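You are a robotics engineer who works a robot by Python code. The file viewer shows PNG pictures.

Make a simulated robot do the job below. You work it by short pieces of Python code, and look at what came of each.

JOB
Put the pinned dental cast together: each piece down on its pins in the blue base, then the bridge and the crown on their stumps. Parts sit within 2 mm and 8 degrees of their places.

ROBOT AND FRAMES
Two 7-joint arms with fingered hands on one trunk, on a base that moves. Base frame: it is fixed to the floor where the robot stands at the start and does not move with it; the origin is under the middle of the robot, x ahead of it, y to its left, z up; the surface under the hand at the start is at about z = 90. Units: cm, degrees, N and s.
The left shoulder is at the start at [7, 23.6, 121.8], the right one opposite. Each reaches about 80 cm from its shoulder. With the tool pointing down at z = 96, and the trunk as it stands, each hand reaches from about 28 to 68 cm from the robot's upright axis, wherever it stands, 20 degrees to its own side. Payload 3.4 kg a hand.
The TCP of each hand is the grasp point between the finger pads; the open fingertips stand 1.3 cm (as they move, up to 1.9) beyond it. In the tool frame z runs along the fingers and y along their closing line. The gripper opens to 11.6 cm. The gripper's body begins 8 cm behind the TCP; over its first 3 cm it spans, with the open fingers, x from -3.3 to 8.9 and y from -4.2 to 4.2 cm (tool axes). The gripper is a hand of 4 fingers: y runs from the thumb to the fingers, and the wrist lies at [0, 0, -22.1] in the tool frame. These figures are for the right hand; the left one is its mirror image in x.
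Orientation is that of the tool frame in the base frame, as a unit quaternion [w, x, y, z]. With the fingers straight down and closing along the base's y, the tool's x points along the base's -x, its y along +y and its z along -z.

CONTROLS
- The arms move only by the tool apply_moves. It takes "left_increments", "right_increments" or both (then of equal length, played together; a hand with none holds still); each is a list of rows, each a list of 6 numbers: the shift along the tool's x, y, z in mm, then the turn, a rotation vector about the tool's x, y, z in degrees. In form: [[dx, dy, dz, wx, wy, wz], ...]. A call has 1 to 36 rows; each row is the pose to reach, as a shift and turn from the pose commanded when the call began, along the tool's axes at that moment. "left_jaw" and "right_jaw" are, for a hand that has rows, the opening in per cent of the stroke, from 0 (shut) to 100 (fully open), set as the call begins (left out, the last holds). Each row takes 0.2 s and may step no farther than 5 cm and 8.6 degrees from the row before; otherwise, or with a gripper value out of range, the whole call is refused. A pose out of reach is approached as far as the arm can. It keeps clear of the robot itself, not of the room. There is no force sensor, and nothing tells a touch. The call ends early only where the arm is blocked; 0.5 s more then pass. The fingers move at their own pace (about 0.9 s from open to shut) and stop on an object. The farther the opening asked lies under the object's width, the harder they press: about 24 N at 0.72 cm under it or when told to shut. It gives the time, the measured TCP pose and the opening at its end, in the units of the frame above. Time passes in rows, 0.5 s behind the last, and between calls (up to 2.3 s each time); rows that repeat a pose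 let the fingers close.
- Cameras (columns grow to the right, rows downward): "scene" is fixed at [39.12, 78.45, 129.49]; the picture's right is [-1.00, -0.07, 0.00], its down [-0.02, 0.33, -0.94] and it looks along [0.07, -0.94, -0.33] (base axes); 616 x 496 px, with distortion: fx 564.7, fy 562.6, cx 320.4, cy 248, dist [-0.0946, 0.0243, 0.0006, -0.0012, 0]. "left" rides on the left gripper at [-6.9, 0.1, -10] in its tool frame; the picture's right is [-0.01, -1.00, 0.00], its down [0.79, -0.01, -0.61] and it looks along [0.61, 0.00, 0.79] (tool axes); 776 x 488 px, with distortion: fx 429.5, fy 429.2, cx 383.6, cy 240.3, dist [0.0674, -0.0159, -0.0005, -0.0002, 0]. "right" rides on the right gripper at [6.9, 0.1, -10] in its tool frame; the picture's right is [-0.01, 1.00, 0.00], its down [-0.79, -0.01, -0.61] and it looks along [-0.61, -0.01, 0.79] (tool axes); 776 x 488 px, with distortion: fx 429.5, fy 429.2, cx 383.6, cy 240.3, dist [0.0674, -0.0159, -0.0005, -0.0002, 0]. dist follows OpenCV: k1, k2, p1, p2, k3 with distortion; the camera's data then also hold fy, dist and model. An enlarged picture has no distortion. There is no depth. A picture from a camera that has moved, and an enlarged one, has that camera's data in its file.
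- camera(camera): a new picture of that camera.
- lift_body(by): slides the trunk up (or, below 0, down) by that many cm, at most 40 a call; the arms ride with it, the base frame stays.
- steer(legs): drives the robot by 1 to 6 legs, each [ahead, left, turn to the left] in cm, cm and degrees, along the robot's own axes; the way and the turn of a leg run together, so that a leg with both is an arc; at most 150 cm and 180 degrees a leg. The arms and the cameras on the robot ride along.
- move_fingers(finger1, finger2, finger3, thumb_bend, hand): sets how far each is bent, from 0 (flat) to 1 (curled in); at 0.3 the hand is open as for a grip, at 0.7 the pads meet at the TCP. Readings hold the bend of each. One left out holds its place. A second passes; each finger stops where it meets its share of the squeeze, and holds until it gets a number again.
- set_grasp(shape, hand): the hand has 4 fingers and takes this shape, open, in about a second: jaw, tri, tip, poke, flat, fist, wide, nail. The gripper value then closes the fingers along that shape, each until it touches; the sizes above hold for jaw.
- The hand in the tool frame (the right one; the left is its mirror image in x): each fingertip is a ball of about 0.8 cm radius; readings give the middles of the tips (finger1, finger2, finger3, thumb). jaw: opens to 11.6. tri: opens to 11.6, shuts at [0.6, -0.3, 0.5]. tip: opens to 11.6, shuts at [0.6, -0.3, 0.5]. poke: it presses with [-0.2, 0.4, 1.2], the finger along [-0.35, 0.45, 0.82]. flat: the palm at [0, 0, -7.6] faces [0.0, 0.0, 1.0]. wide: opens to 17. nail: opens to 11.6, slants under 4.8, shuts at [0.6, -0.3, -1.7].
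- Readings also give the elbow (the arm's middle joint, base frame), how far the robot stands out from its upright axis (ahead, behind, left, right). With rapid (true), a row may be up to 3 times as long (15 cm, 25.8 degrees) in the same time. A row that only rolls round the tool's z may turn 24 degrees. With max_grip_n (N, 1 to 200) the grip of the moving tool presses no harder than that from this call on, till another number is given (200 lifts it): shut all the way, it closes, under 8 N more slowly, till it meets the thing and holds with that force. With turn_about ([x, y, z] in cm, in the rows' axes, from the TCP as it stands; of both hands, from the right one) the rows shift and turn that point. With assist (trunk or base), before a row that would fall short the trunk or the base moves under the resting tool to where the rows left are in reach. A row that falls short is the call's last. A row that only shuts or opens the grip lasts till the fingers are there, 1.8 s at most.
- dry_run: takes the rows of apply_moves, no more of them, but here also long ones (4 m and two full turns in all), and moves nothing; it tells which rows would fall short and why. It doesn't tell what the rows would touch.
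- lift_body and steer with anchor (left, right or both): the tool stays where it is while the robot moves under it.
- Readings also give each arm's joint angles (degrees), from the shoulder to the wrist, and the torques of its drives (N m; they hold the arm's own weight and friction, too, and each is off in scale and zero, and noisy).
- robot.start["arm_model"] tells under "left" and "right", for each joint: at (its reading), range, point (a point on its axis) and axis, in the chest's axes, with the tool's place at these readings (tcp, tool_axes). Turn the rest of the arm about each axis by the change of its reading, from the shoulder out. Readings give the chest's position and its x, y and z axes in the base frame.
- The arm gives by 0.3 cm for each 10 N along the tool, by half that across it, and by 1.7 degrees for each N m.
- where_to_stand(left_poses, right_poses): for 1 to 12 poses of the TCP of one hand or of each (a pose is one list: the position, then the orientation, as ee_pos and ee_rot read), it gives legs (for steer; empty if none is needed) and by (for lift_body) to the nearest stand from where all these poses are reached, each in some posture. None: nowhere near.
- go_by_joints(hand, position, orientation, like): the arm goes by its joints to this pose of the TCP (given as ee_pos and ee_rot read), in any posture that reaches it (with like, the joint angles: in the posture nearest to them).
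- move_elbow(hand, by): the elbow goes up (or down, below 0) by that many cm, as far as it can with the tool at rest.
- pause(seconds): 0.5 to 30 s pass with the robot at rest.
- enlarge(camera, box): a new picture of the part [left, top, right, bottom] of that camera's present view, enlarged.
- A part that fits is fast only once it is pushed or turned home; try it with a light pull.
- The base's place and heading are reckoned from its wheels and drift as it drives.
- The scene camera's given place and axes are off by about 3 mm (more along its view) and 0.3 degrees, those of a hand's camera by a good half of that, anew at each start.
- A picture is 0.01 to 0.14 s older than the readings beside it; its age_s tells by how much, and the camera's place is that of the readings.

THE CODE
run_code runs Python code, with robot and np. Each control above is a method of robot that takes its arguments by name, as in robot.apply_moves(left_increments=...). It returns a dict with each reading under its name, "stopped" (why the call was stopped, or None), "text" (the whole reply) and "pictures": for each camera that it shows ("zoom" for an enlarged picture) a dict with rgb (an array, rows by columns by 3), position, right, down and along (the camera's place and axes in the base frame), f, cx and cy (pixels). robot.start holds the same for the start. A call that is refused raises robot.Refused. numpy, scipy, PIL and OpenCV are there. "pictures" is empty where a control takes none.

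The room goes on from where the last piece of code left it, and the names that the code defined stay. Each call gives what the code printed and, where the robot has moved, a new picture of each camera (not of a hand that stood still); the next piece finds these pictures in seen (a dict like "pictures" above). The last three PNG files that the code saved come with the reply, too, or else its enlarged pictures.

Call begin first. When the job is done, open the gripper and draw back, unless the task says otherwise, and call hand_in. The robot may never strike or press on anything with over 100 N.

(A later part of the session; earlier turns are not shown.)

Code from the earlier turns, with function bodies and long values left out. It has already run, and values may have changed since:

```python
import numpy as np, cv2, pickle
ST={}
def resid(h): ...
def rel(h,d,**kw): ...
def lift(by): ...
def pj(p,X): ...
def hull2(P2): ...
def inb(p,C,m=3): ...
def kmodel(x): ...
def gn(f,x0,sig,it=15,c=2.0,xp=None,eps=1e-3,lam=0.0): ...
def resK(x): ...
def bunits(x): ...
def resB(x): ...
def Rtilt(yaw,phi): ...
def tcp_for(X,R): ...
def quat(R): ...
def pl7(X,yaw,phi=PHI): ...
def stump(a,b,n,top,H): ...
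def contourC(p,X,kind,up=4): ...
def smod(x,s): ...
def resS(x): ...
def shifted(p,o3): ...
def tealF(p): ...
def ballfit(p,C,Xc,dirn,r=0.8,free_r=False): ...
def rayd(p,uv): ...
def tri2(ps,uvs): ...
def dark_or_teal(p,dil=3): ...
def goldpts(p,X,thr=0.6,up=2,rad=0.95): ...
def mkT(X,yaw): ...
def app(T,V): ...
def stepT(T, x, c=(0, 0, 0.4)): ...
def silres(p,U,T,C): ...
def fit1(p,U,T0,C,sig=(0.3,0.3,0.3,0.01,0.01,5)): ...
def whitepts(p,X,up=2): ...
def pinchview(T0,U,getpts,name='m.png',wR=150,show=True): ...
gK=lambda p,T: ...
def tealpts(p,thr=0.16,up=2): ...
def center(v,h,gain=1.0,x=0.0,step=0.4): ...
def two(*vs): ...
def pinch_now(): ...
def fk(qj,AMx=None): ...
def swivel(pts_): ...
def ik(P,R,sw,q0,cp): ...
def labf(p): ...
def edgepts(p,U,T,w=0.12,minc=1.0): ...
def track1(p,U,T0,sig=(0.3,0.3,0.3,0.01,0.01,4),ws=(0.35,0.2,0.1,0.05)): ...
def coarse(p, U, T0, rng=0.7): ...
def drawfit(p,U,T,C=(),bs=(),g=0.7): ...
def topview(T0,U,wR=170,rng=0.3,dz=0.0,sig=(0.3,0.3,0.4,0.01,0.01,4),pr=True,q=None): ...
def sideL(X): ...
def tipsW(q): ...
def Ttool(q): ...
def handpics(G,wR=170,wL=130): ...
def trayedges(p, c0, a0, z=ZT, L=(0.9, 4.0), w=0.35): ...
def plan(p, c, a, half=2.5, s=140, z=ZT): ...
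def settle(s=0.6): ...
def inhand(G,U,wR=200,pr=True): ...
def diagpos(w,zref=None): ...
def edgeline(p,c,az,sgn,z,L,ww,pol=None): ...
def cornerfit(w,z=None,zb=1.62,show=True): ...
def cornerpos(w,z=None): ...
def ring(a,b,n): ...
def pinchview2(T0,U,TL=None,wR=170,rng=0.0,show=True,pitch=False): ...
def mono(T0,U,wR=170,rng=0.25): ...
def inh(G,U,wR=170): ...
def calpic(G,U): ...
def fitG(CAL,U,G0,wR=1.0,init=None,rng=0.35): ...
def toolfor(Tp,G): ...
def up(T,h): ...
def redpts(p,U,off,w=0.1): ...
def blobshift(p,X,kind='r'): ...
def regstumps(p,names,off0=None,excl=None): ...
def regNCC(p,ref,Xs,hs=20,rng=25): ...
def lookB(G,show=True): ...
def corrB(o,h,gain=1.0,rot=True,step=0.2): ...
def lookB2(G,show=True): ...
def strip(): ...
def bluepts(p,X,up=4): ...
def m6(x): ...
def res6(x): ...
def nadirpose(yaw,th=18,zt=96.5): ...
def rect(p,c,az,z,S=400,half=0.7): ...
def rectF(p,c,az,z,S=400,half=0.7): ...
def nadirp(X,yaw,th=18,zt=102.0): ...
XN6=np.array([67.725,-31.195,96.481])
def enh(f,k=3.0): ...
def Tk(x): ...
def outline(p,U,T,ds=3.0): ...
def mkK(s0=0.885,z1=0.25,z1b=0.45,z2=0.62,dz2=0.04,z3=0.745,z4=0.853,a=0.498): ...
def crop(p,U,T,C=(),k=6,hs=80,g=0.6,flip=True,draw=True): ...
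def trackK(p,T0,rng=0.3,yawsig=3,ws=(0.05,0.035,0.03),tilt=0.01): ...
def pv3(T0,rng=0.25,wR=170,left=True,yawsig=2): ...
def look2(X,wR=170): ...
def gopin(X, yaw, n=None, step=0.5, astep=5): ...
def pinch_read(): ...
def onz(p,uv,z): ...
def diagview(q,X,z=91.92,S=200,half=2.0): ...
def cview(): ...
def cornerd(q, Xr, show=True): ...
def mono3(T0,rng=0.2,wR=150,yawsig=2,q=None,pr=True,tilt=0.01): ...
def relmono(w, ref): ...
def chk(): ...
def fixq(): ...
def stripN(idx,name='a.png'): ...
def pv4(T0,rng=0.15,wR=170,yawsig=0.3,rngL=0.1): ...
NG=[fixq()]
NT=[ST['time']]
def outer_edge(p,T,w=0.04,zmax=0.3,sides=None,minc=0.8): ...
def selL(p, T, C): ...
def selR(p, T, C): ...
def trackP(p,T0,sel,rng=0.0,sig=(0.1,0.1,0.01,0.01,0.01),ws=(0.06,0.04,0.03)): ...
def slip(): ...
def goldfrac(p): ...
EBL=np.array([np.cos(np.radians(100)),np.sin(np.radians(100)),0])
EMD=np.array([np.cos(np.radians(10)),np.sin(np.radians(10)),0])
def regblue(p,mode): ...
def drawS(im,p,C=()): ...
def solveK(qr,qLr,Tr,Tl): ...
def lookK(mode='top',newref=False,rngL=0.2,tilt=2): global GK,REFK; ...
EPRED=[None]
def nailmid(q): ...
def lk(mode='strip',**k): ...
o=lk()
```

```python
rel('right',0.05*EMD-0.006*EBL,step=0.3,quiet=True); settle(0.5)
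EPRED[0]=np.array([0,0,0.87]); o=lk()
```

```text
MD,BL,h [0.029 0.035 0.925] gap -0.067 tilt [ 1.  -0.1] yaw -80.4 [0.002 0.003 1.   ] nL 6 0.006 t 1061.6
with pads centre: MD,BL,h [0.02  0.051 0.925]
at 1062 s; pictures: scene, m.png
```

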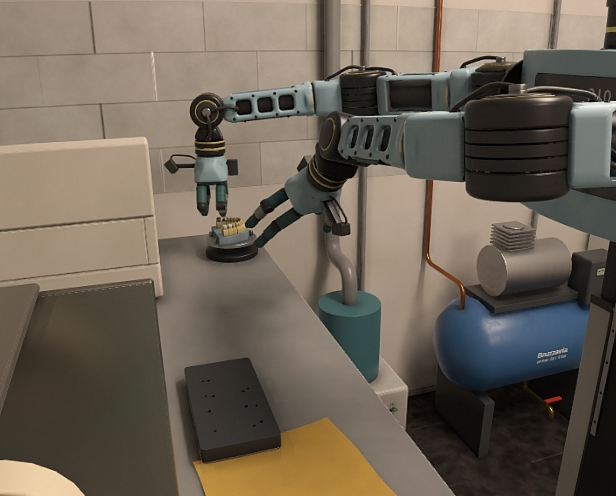

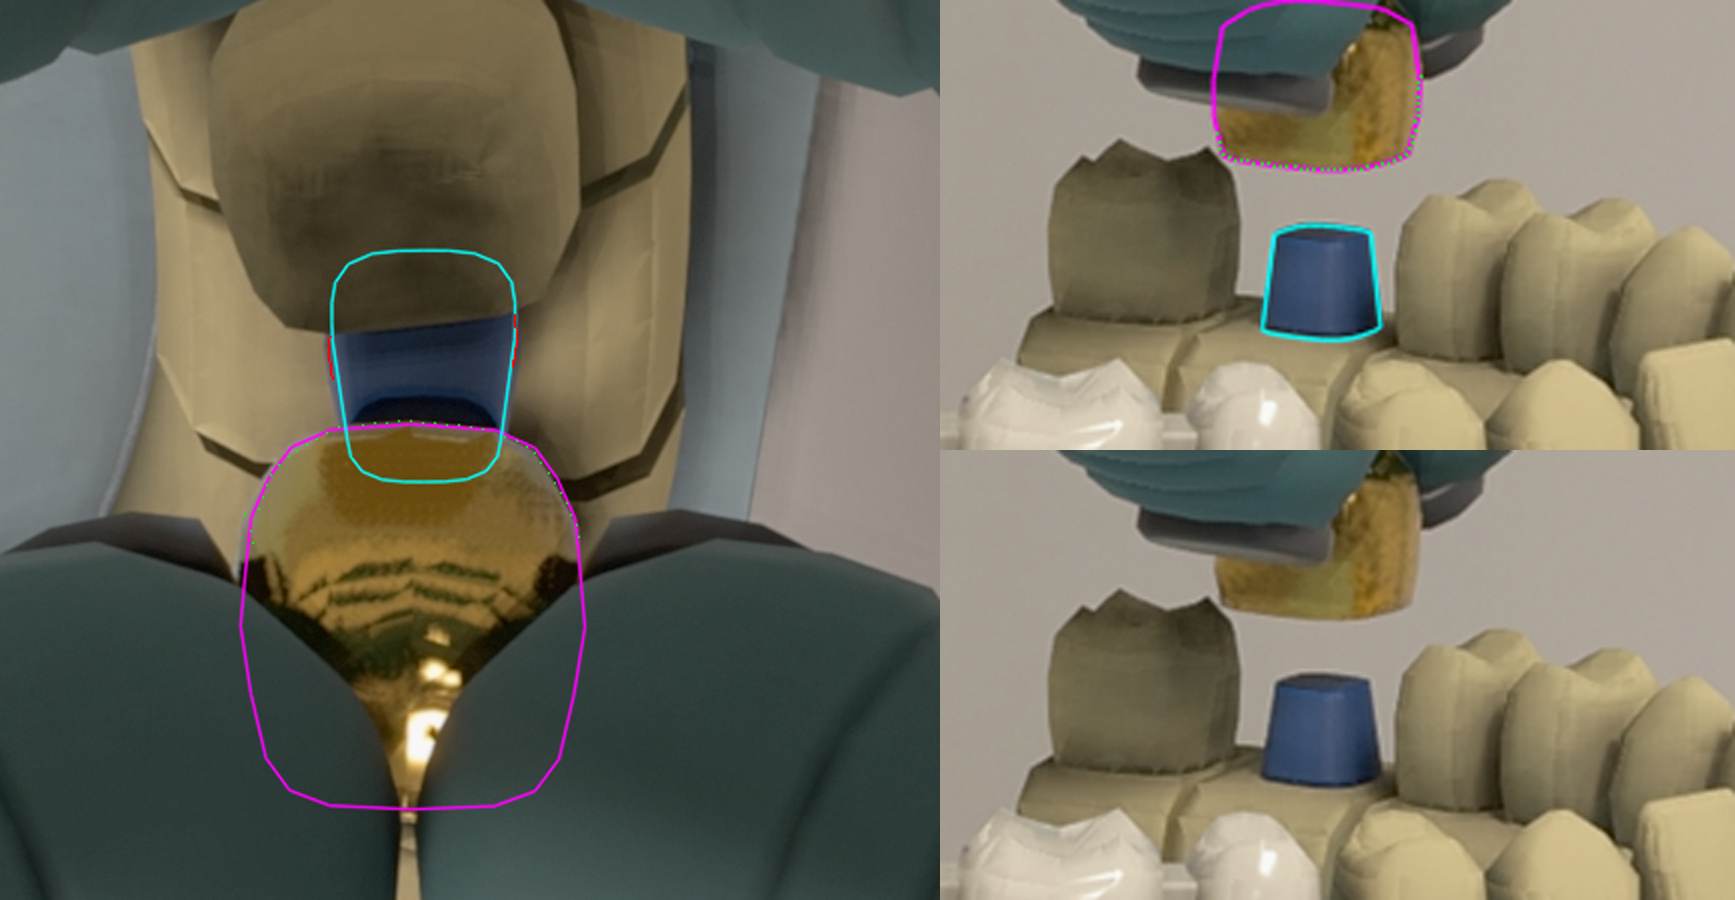

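```python
rel('right',-0.022*EBL,step=0.3,quiet=True); settle(0.5)
EPRED[0]=np.array([0,0,0.9]); o=lk()
if abs(o['e2'][0])<0.06 and abs(o['e2'][1])<0.06:
    lift(-(o['e2'][2]-0.62)); settle(0.5); EPRED[0]=np.array([0,0,0.62]); o=lk(rngL=0.12)
```

```text
MD,BL,h [0.024 0.04  0.909] gap -0.070 tilt [ 1.  -0.1] yaw -80.3 [0.002 0.003 1.   ] nL 6 0.004 t 1062.3
with pads centre: MD,BL,h [0.014 0.057 0.909]
MD,BL,h [-0.     0.065  0.629] gap -0.043 tilt [-0.3 -1.6] yaw -80.4 [0.002 0.    1.   ] nL 6 0.015 t 1063.5
with pads centre: MD,BL,h [-0.009  0.08   0.629]
at 1064 s; pictures: scene, m.png
```

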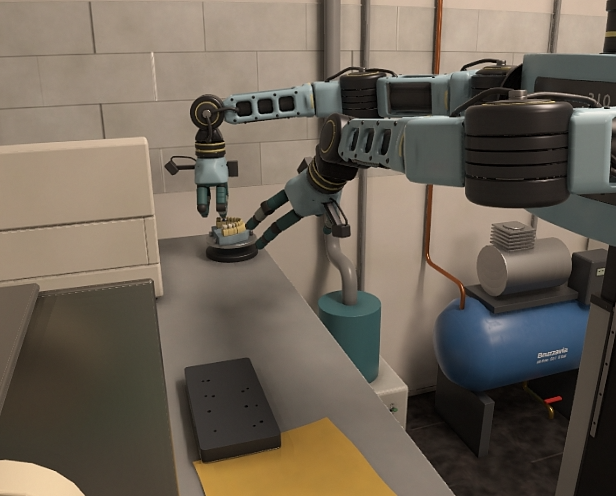

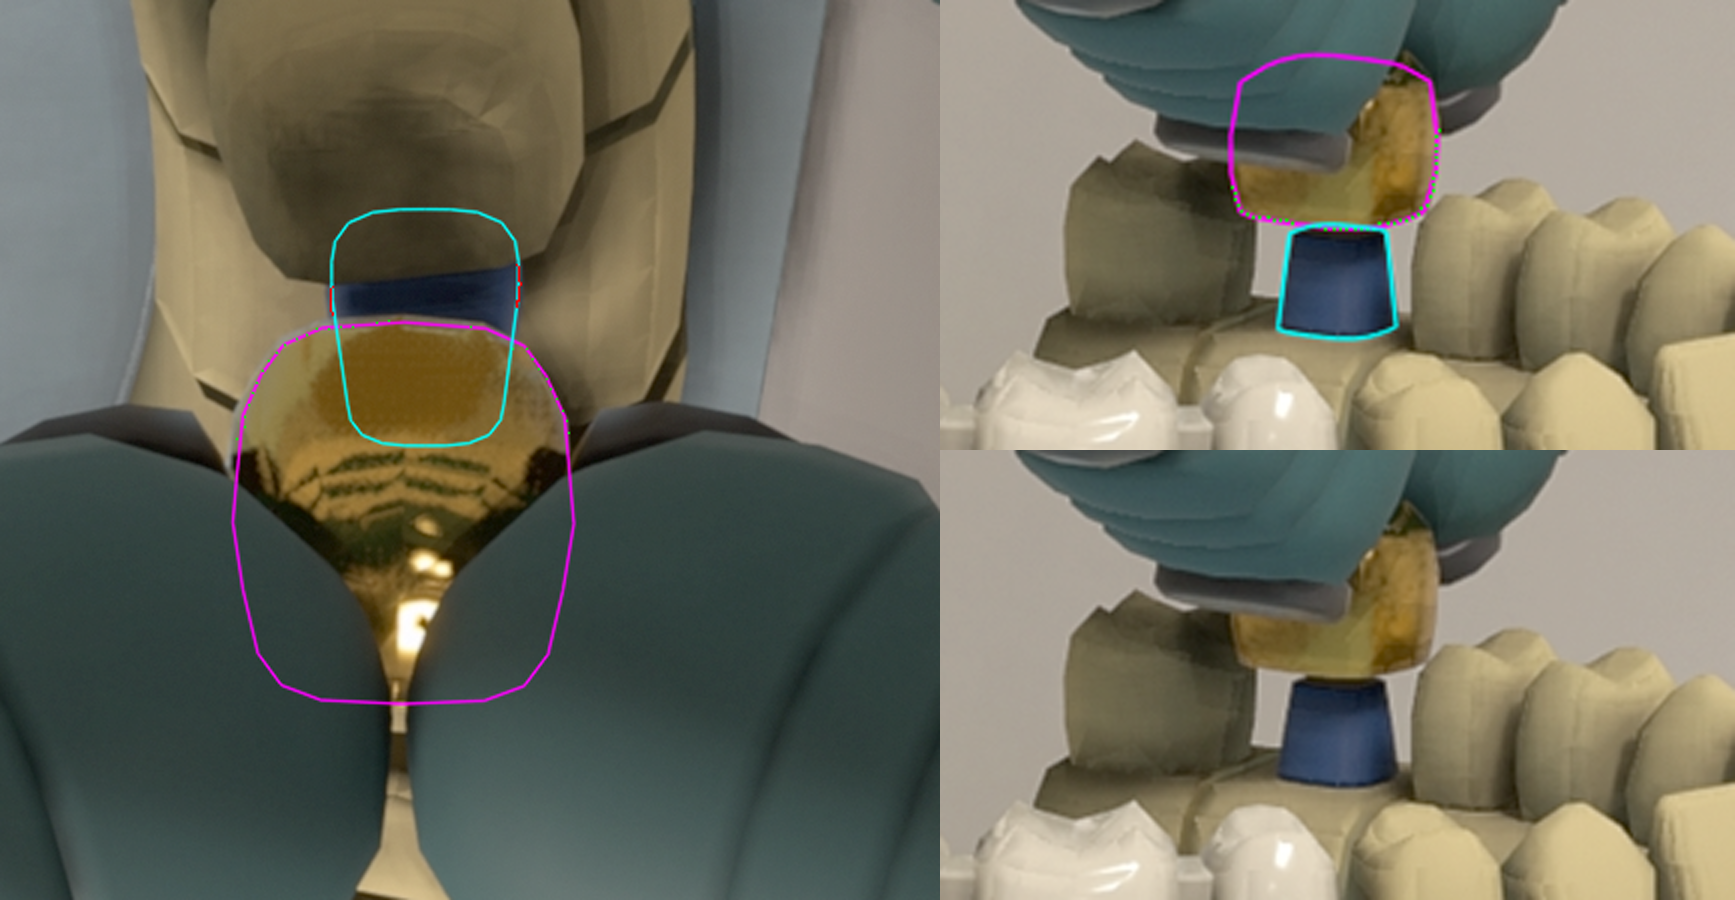

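```python
rel('right',-0.04*EBL,step=0.3,quiet=True); settle(0.5)
o=lk(rngL=0.12,tilt=0.5)
```

```text
MD,BL,h [0.003 0.066 0.619] gap -0.045 tilt [-0.  -0.4] yaw -80.3 [0.002 0.    1.   ] nL 6 0.018 t 1064.3
with pads centre: MD,BL,h [-0.005  0.08   0.619]
at 1064 s; pictures: scene, m.png
```

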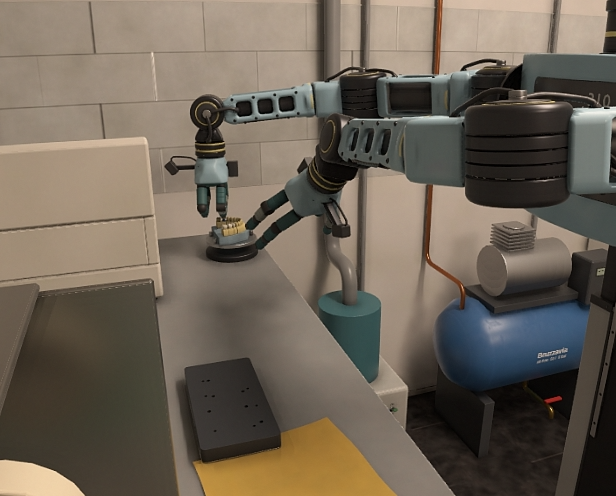

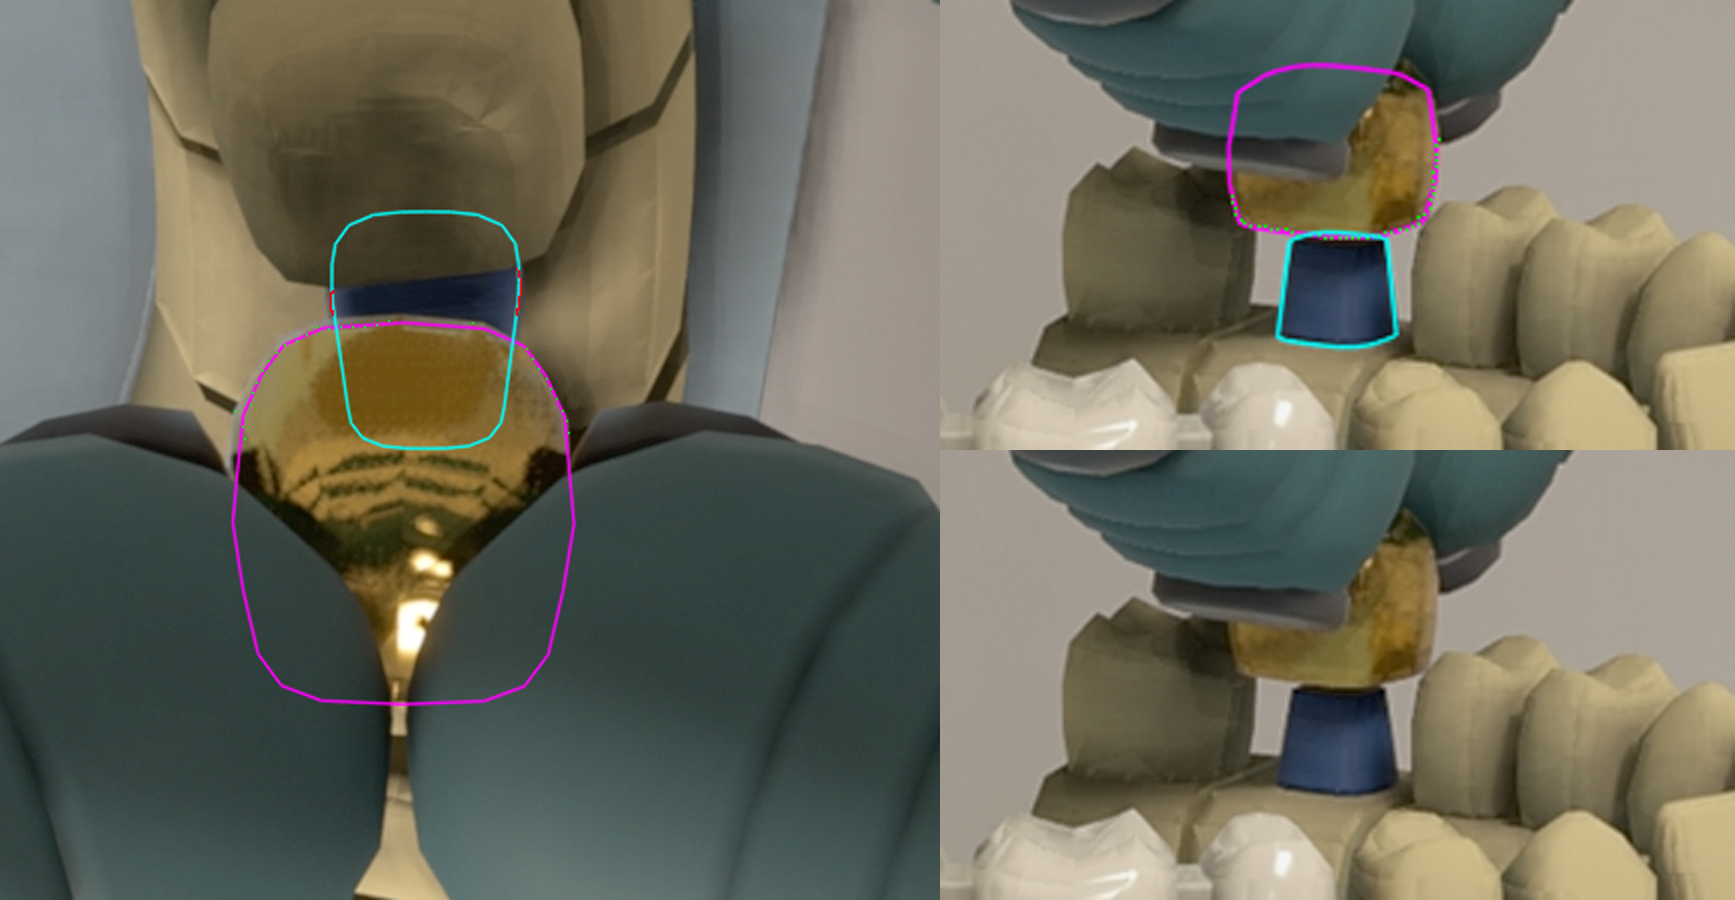

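```python
rel('right',-0.015*EBL,step=0.3,quiet=True); settle(0.5)
o=lk(rngL=0.12,tilt=0.5); print(resid('right'))
```

```text
MD,BL,h [0.006 0.065 0.618] gap -0.055 tilt [ 0.1 -0.5] yaw -80.4 [0.002 0.    1.   ] nL 6 0.018 t 1065.1
with pads centre: MD,BL,h [-0.004  0.081  0.618]
(array([ 1.126,  0.567, -0.151]), array([ 0.247, -0.21 ,  0.998]))
at 1065 s; pictures: scene, m.png
```

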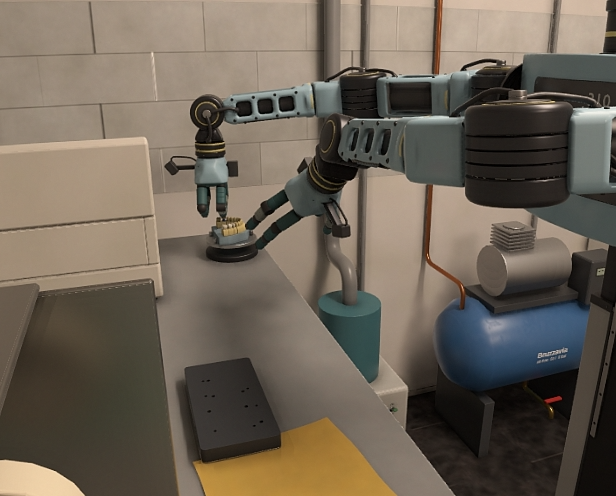

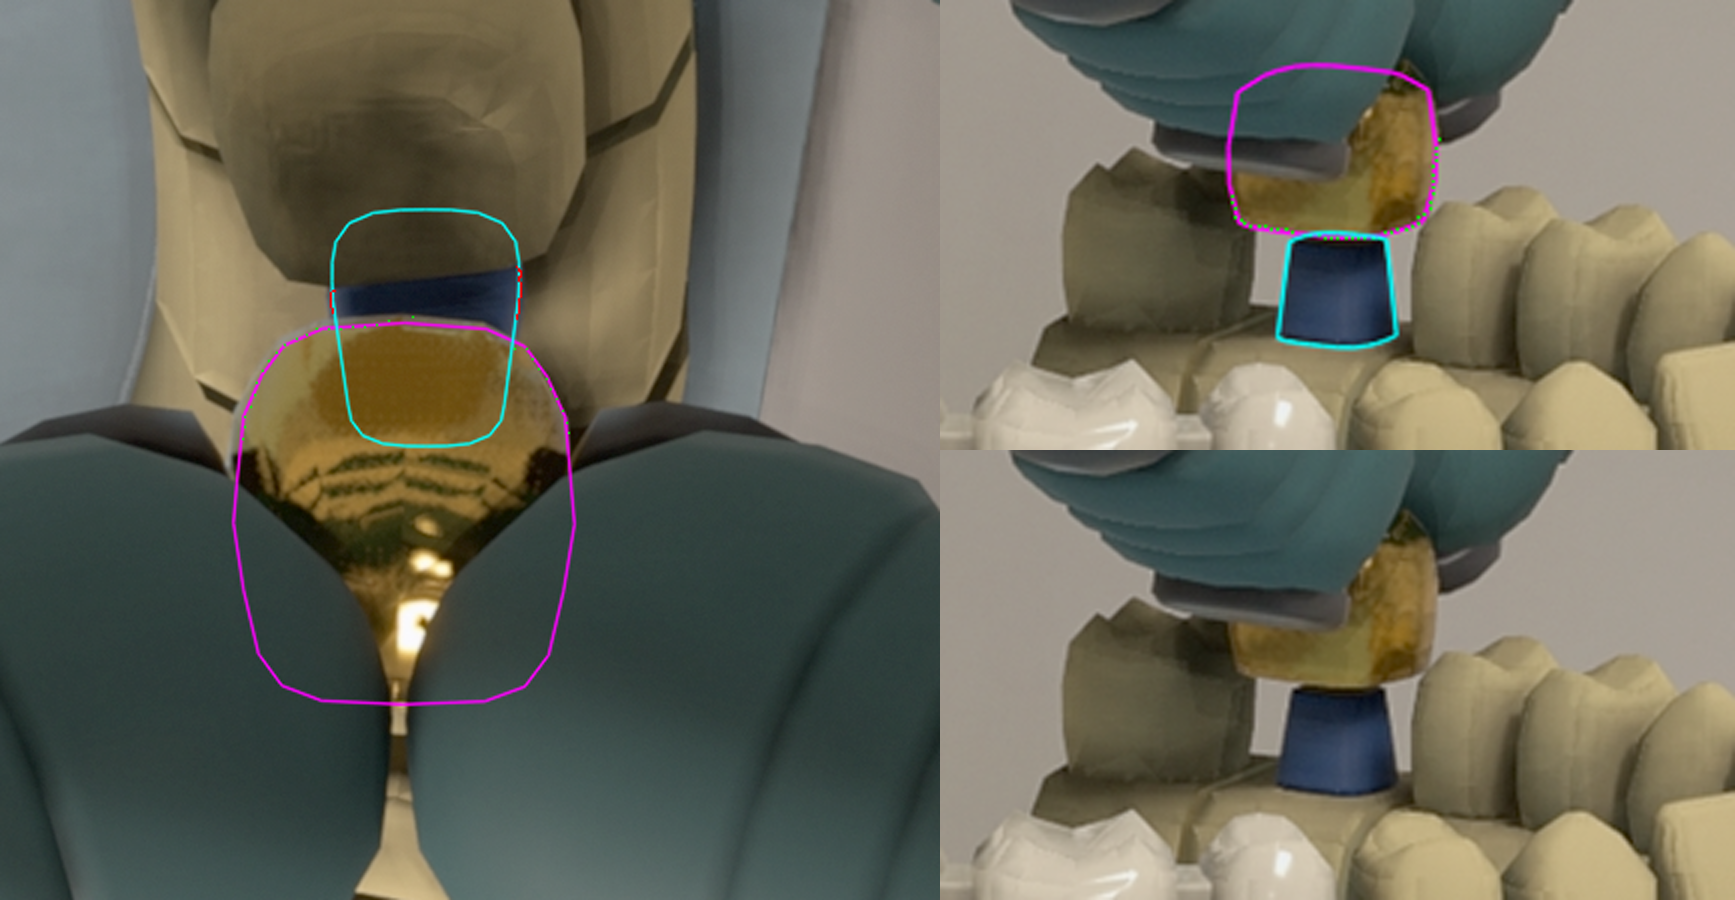

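```python
lift(0.15)
rel('right',np.array([0,0,-0.06]),step=0.3,quiet=True); settle(0.5)
EPRED[0]=np.array([0,0,0.68]); o=lk(rngL=0.12,tilt=0.5); print(resid('right'))
```

```text
MD,BL,h [-0.028  0.055  0.617] gap -0.049 tilt [ 0.  -0.4] yaw -80.4 [0.002 0.    1.   ] nL 6 0.017 t 1067.2
with pads centre: MD,BL,h [-0.038  0.073  0.617]
(array([ 0.976,  0.387, -0.141]), array([ 0.247, -0.21 ,  0.998]))
at 1067 s; pictures: scene, m.png
```

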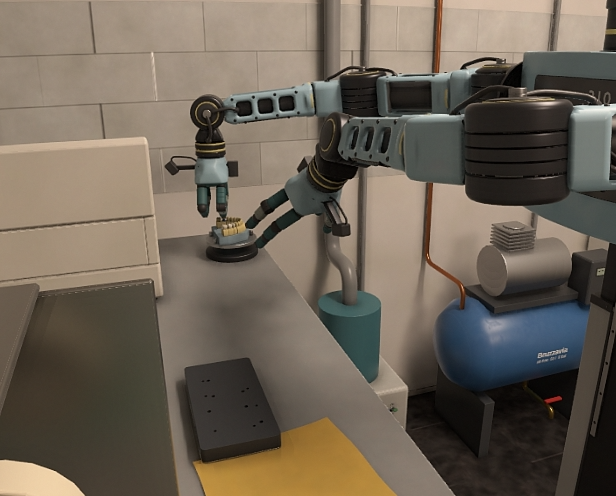

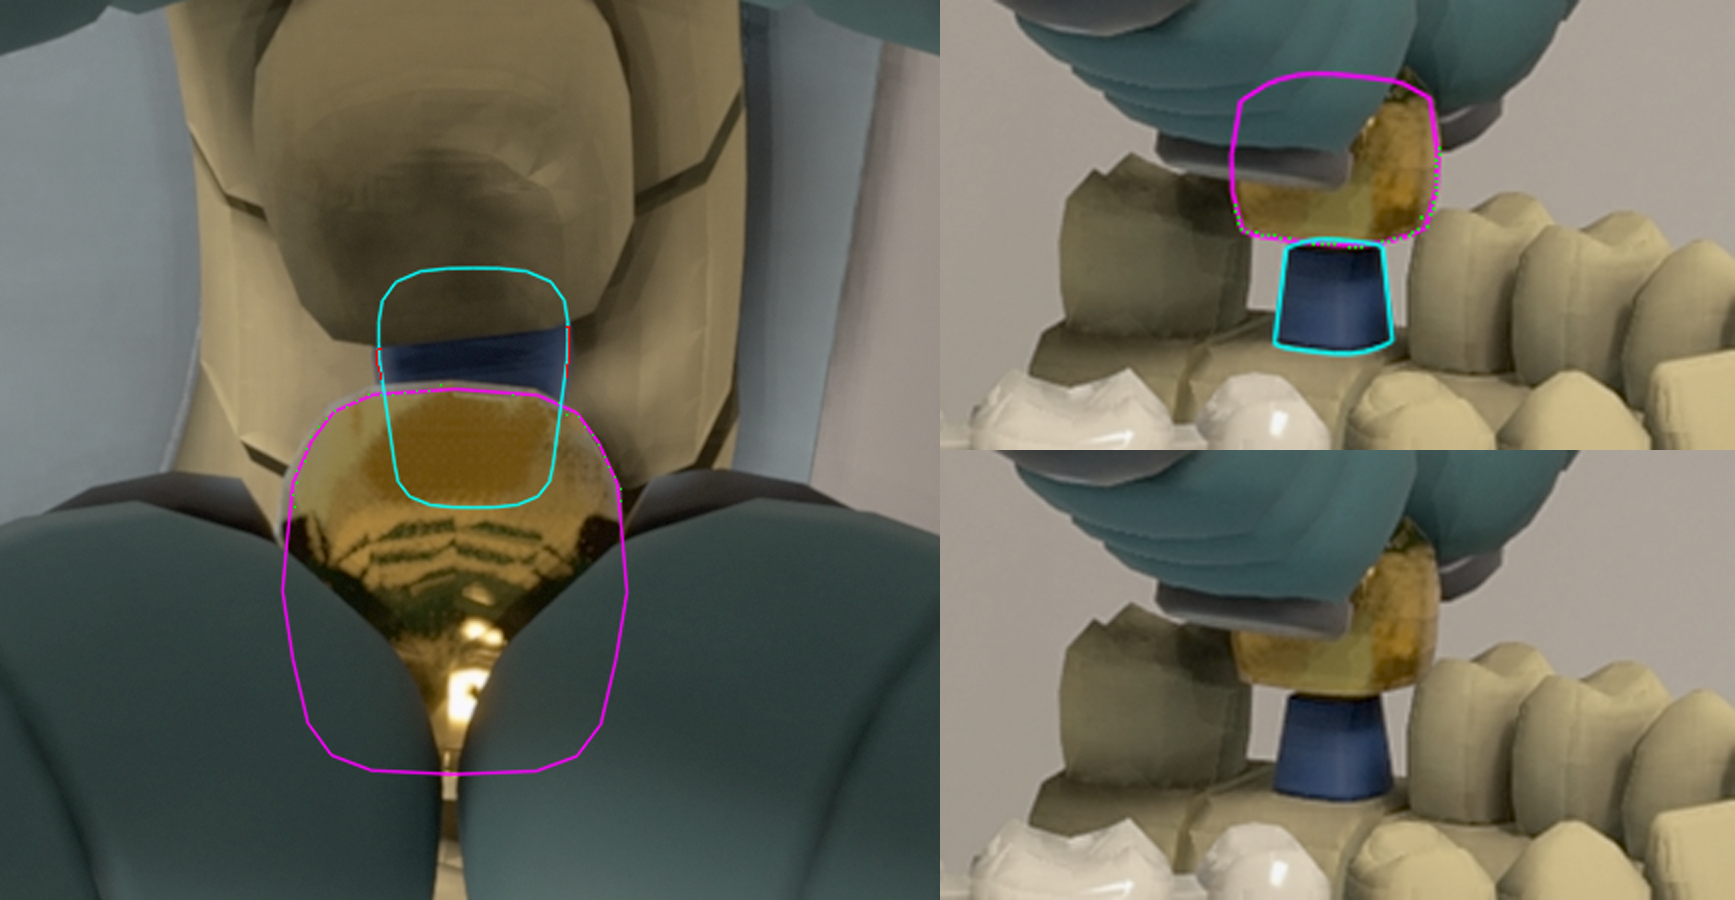

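```python
rel('right',-0.048*EBL+0.025*EMD,step=0.3,quiet=True); settle(0.5)
EPRED[0]=np.array([0,0,0.64]); o=lk(rngL=0.12,tilt=0.5)
```

```text
MD,BL,h [ 0.051 -0.032  0.698] gap -0.179 tilt [ 0.5 -0.1] yaw -80.3 [0.003 0.002 1.   ] nL 6 0.023 t 1068.1
with pads centre: MD,BL,h [ 0.041 -0.015  0.698]
at 1068 s; pictures: scene, m.png
```

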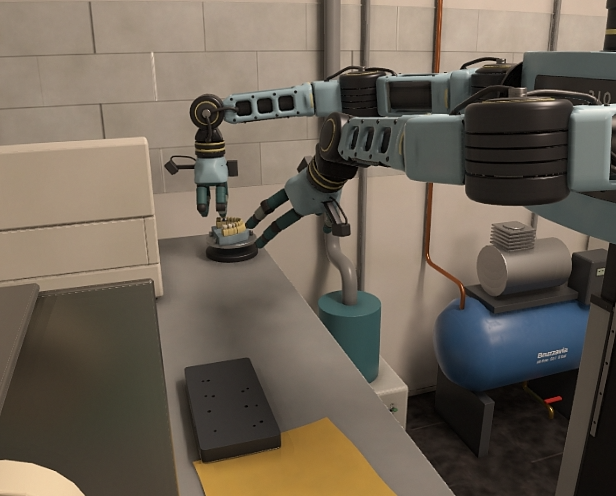

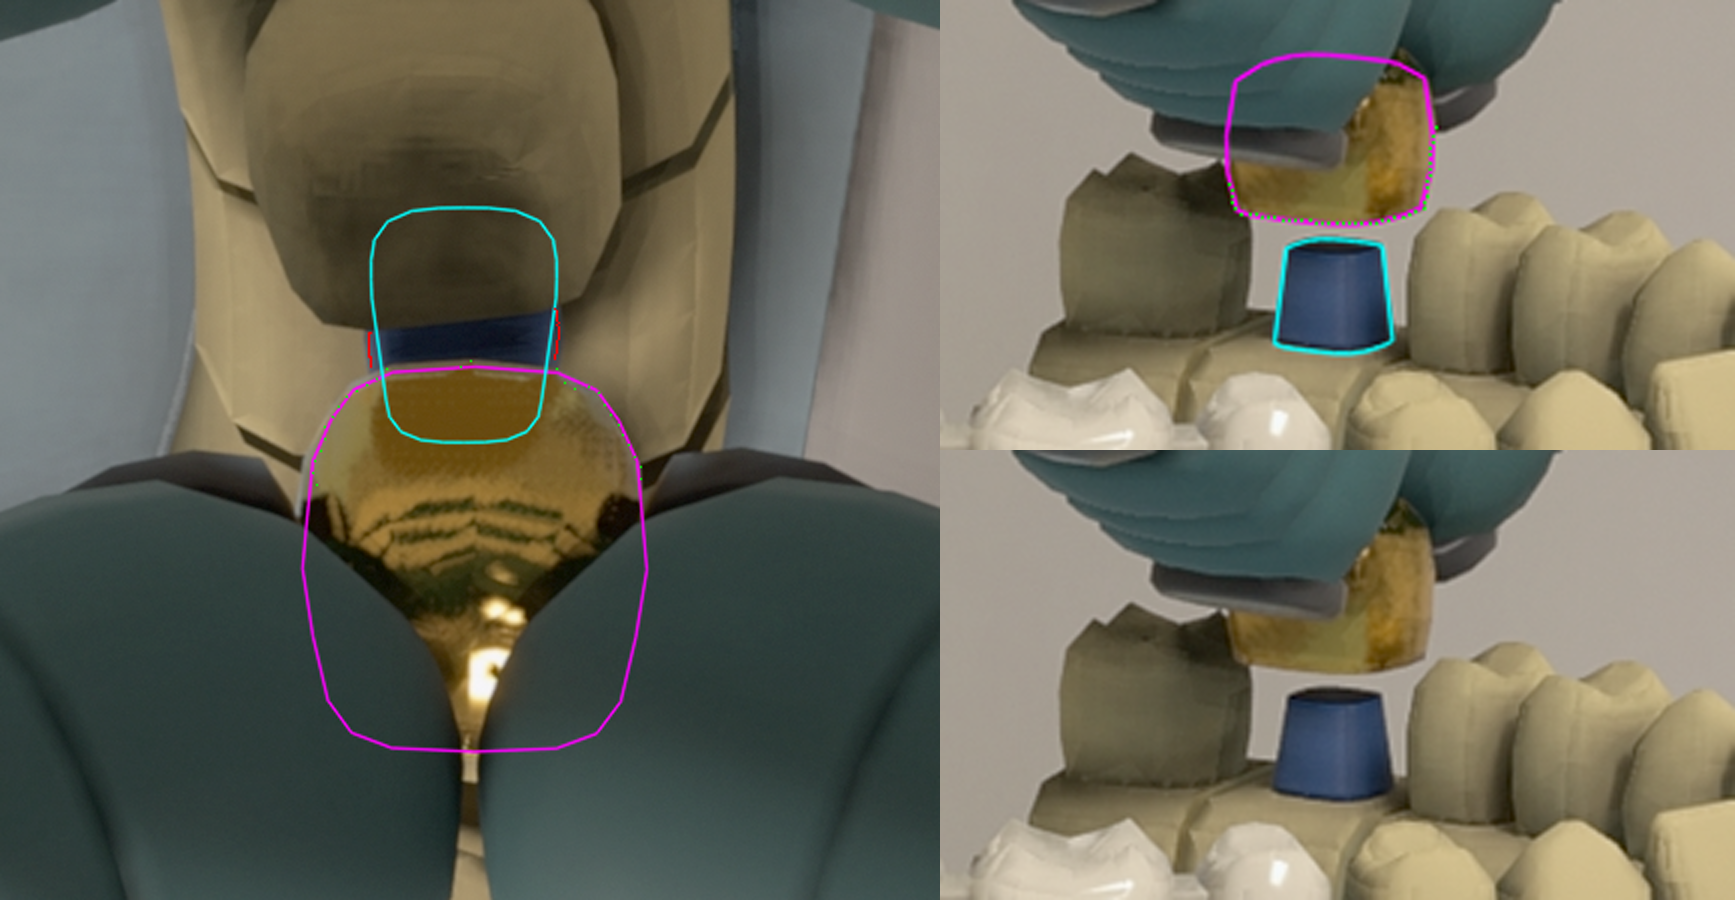

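```python
lift(-0.28); settle(0.5)
EPRED[0]=np.array([0.02,0,0.42])
try: o=lk(rngL=0.1,tilt=0.5)
except Exception as ex: print('err',ex); o=lk(None,rngL=0.1,tilt=0.5)
```

```text
err min() iterable argument is empty
MD,BL,h [ 0.017 -0.091  0.456] gap -0.093 tilt [-0.2 -0.4] yaw -80.4 [0.002 0.002 1.   ] nL 6 0.037 t 1069.4
with pads centre: MD,BL,h [ 0.008 -0.075  0.456]
at 1069 s; pictures: scene, m.png
```

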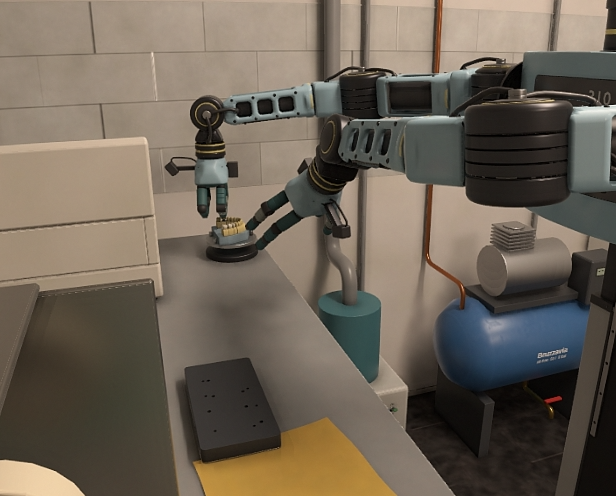

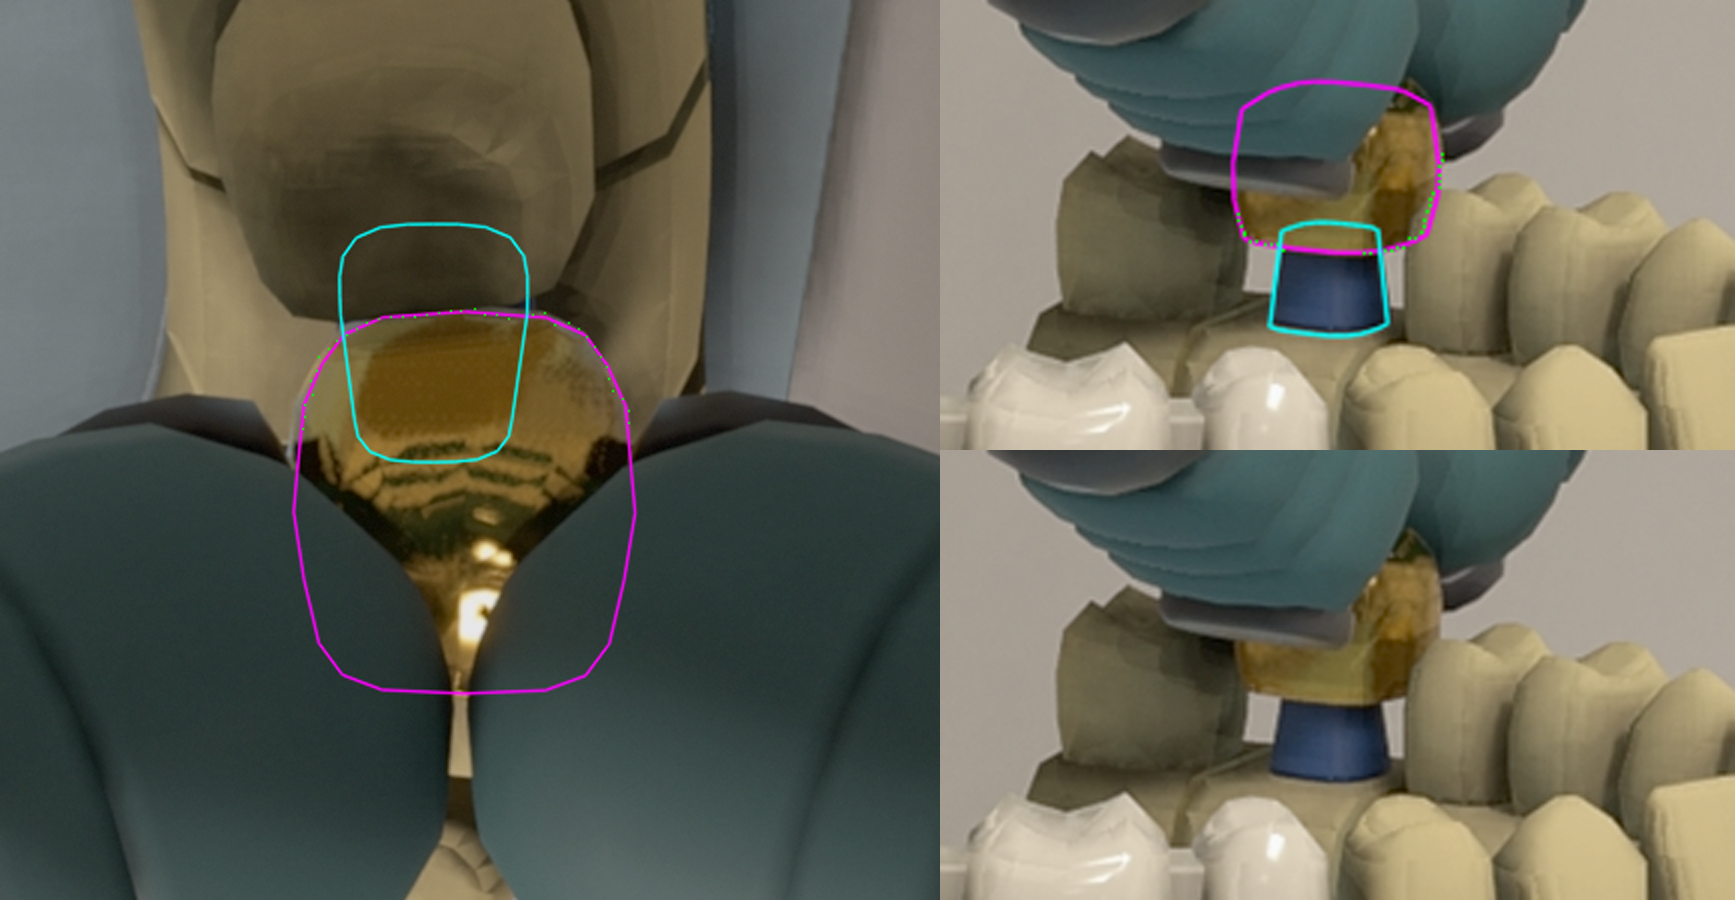

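```python
lift(-0.1); settle(0.5)
EPRED[0]=np.array([0.0,-0.04,0.36]); o=lk(None,rngL=0.1,tilt=0.5)
NG.append(fixq()); NT.append(ST['time']); stripN([3,len(NG)-2,len(NG)-1])
```

```text
MD,BL,h [ 0.008 -0.081  0.331] gap -0.067 tilt [-0.1 -0.4] yaw -80.2 [0.002 0.002 1.   ] nL 6 0.033 t 1070.5
with pads centre: MD,BL,h [-0.007 -0.054  0.331]
at 1071 s; pictures: scene, m.png, a.png
```

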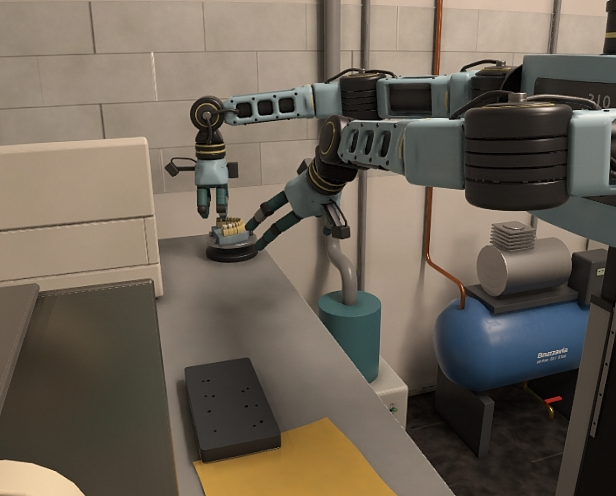

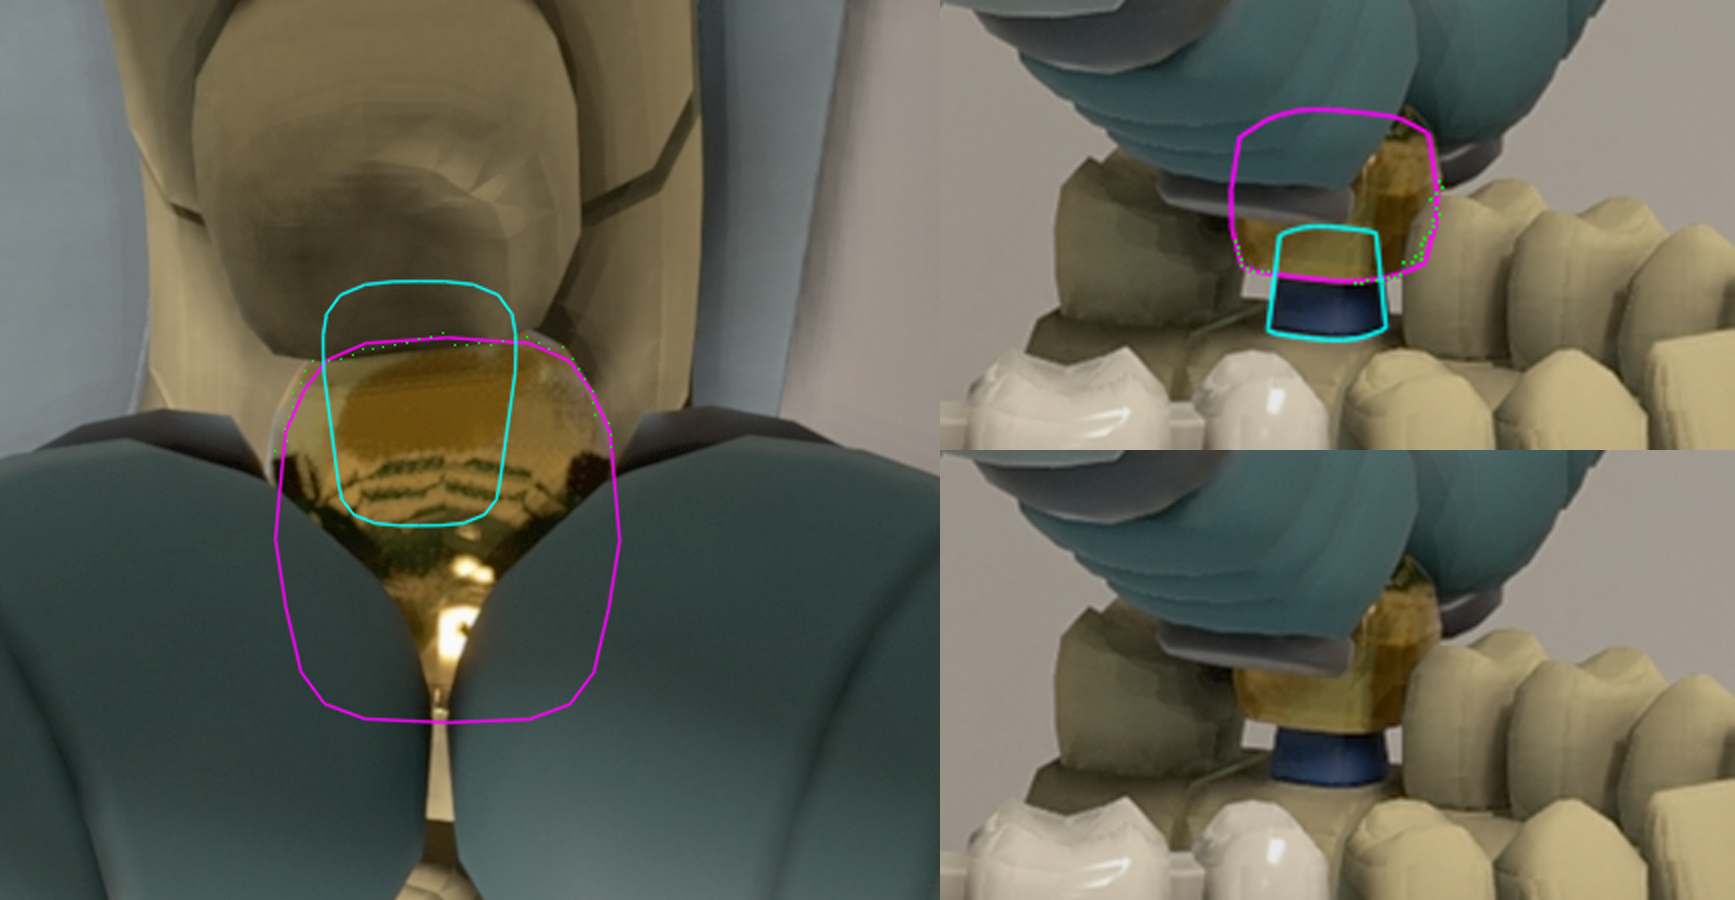

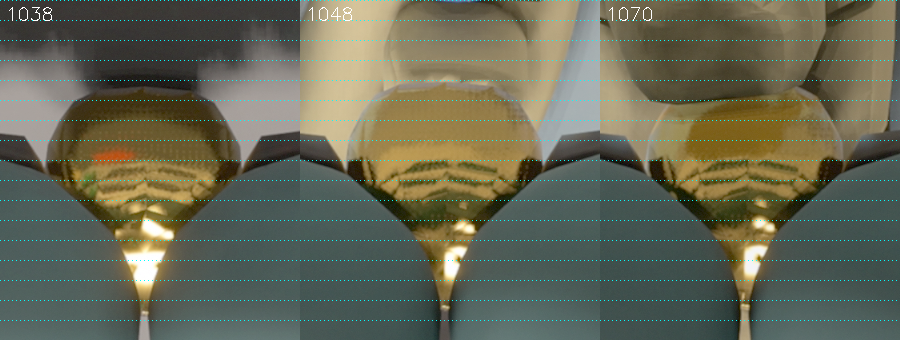

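```python
lift(-0.15); settle(0.5)
EPRED[0]=np.array([0.0,-0.03,0.18]); o=lk(None,rngL=0.06,tilt=0.5)
NG.append(fixq()); NT.append(ST['time']); stripN([len(NG)-3,len(NG)-2,len(NG)-1])
```

```text
MD,BL,h [ 0.038 -0.089  0.175] gap -0.127 tilt [-0.1 -0.5] yaw -80.4 [0.002 0.001 1.   ] nL 6 0.048 t 1071.7
with pads centre: MD,BL,h [ 0.029 -0.074  0.175]
at 1072 s; pictures: scene, m.png, a.png
```

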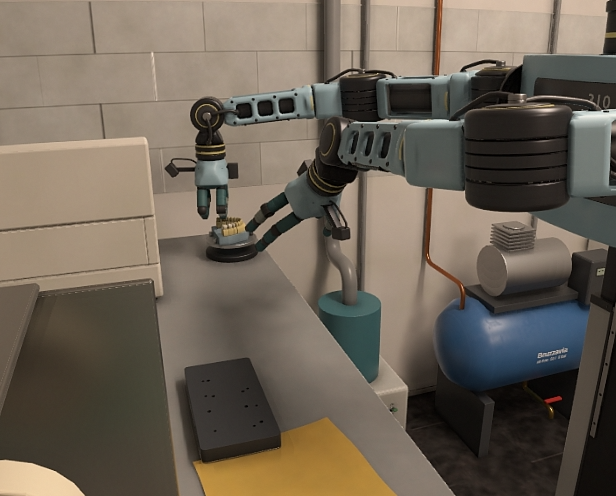

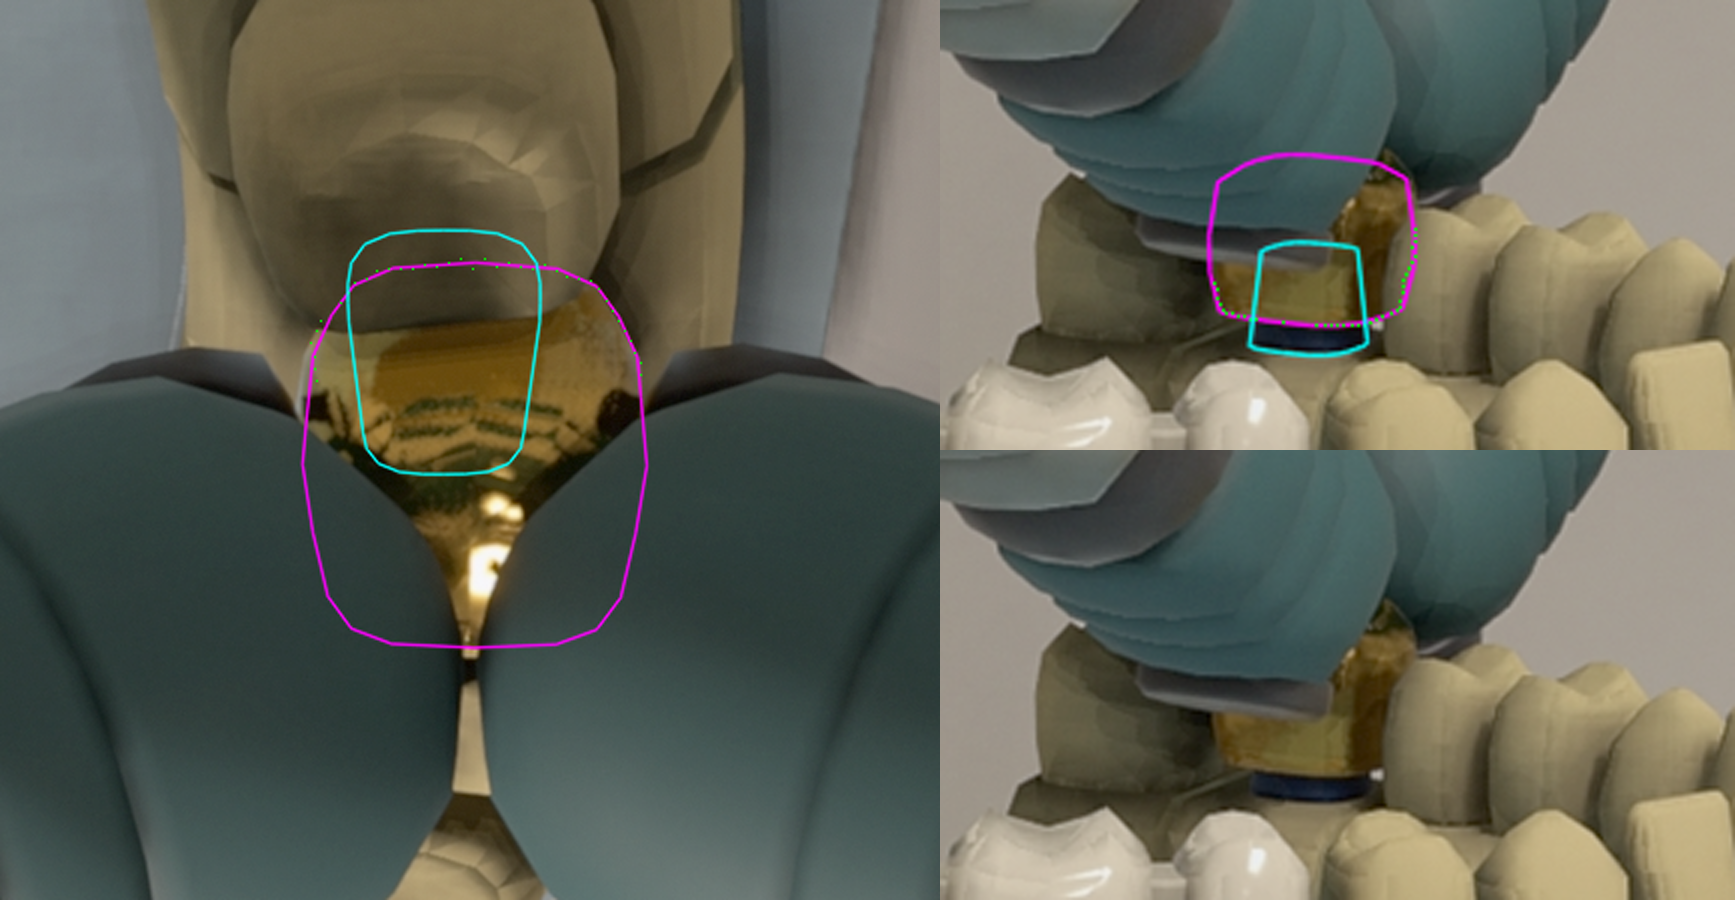

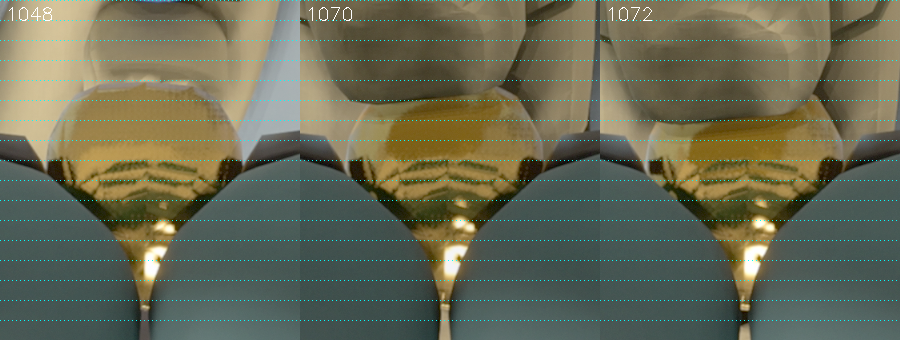

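```python
lift(-0.12); settle(0.5)
EPRED[0]=np.array([0.0,-0.03,0.05]); o=lk(None,rngL=0.04,tilt=0.5)
```

```text
MD,BL,h [ 0.136 -0.127  0.037] gap -0.154 tilt [ 0.2 -0.2] yaw -80.5 [0.002 0.003 1.   ] nL 6 0.056 t 1072.8
with pads centre: MD,BL,h [ 0.126 -0.11   0.037]
at 1073 s; pictures: scene, m.png
```

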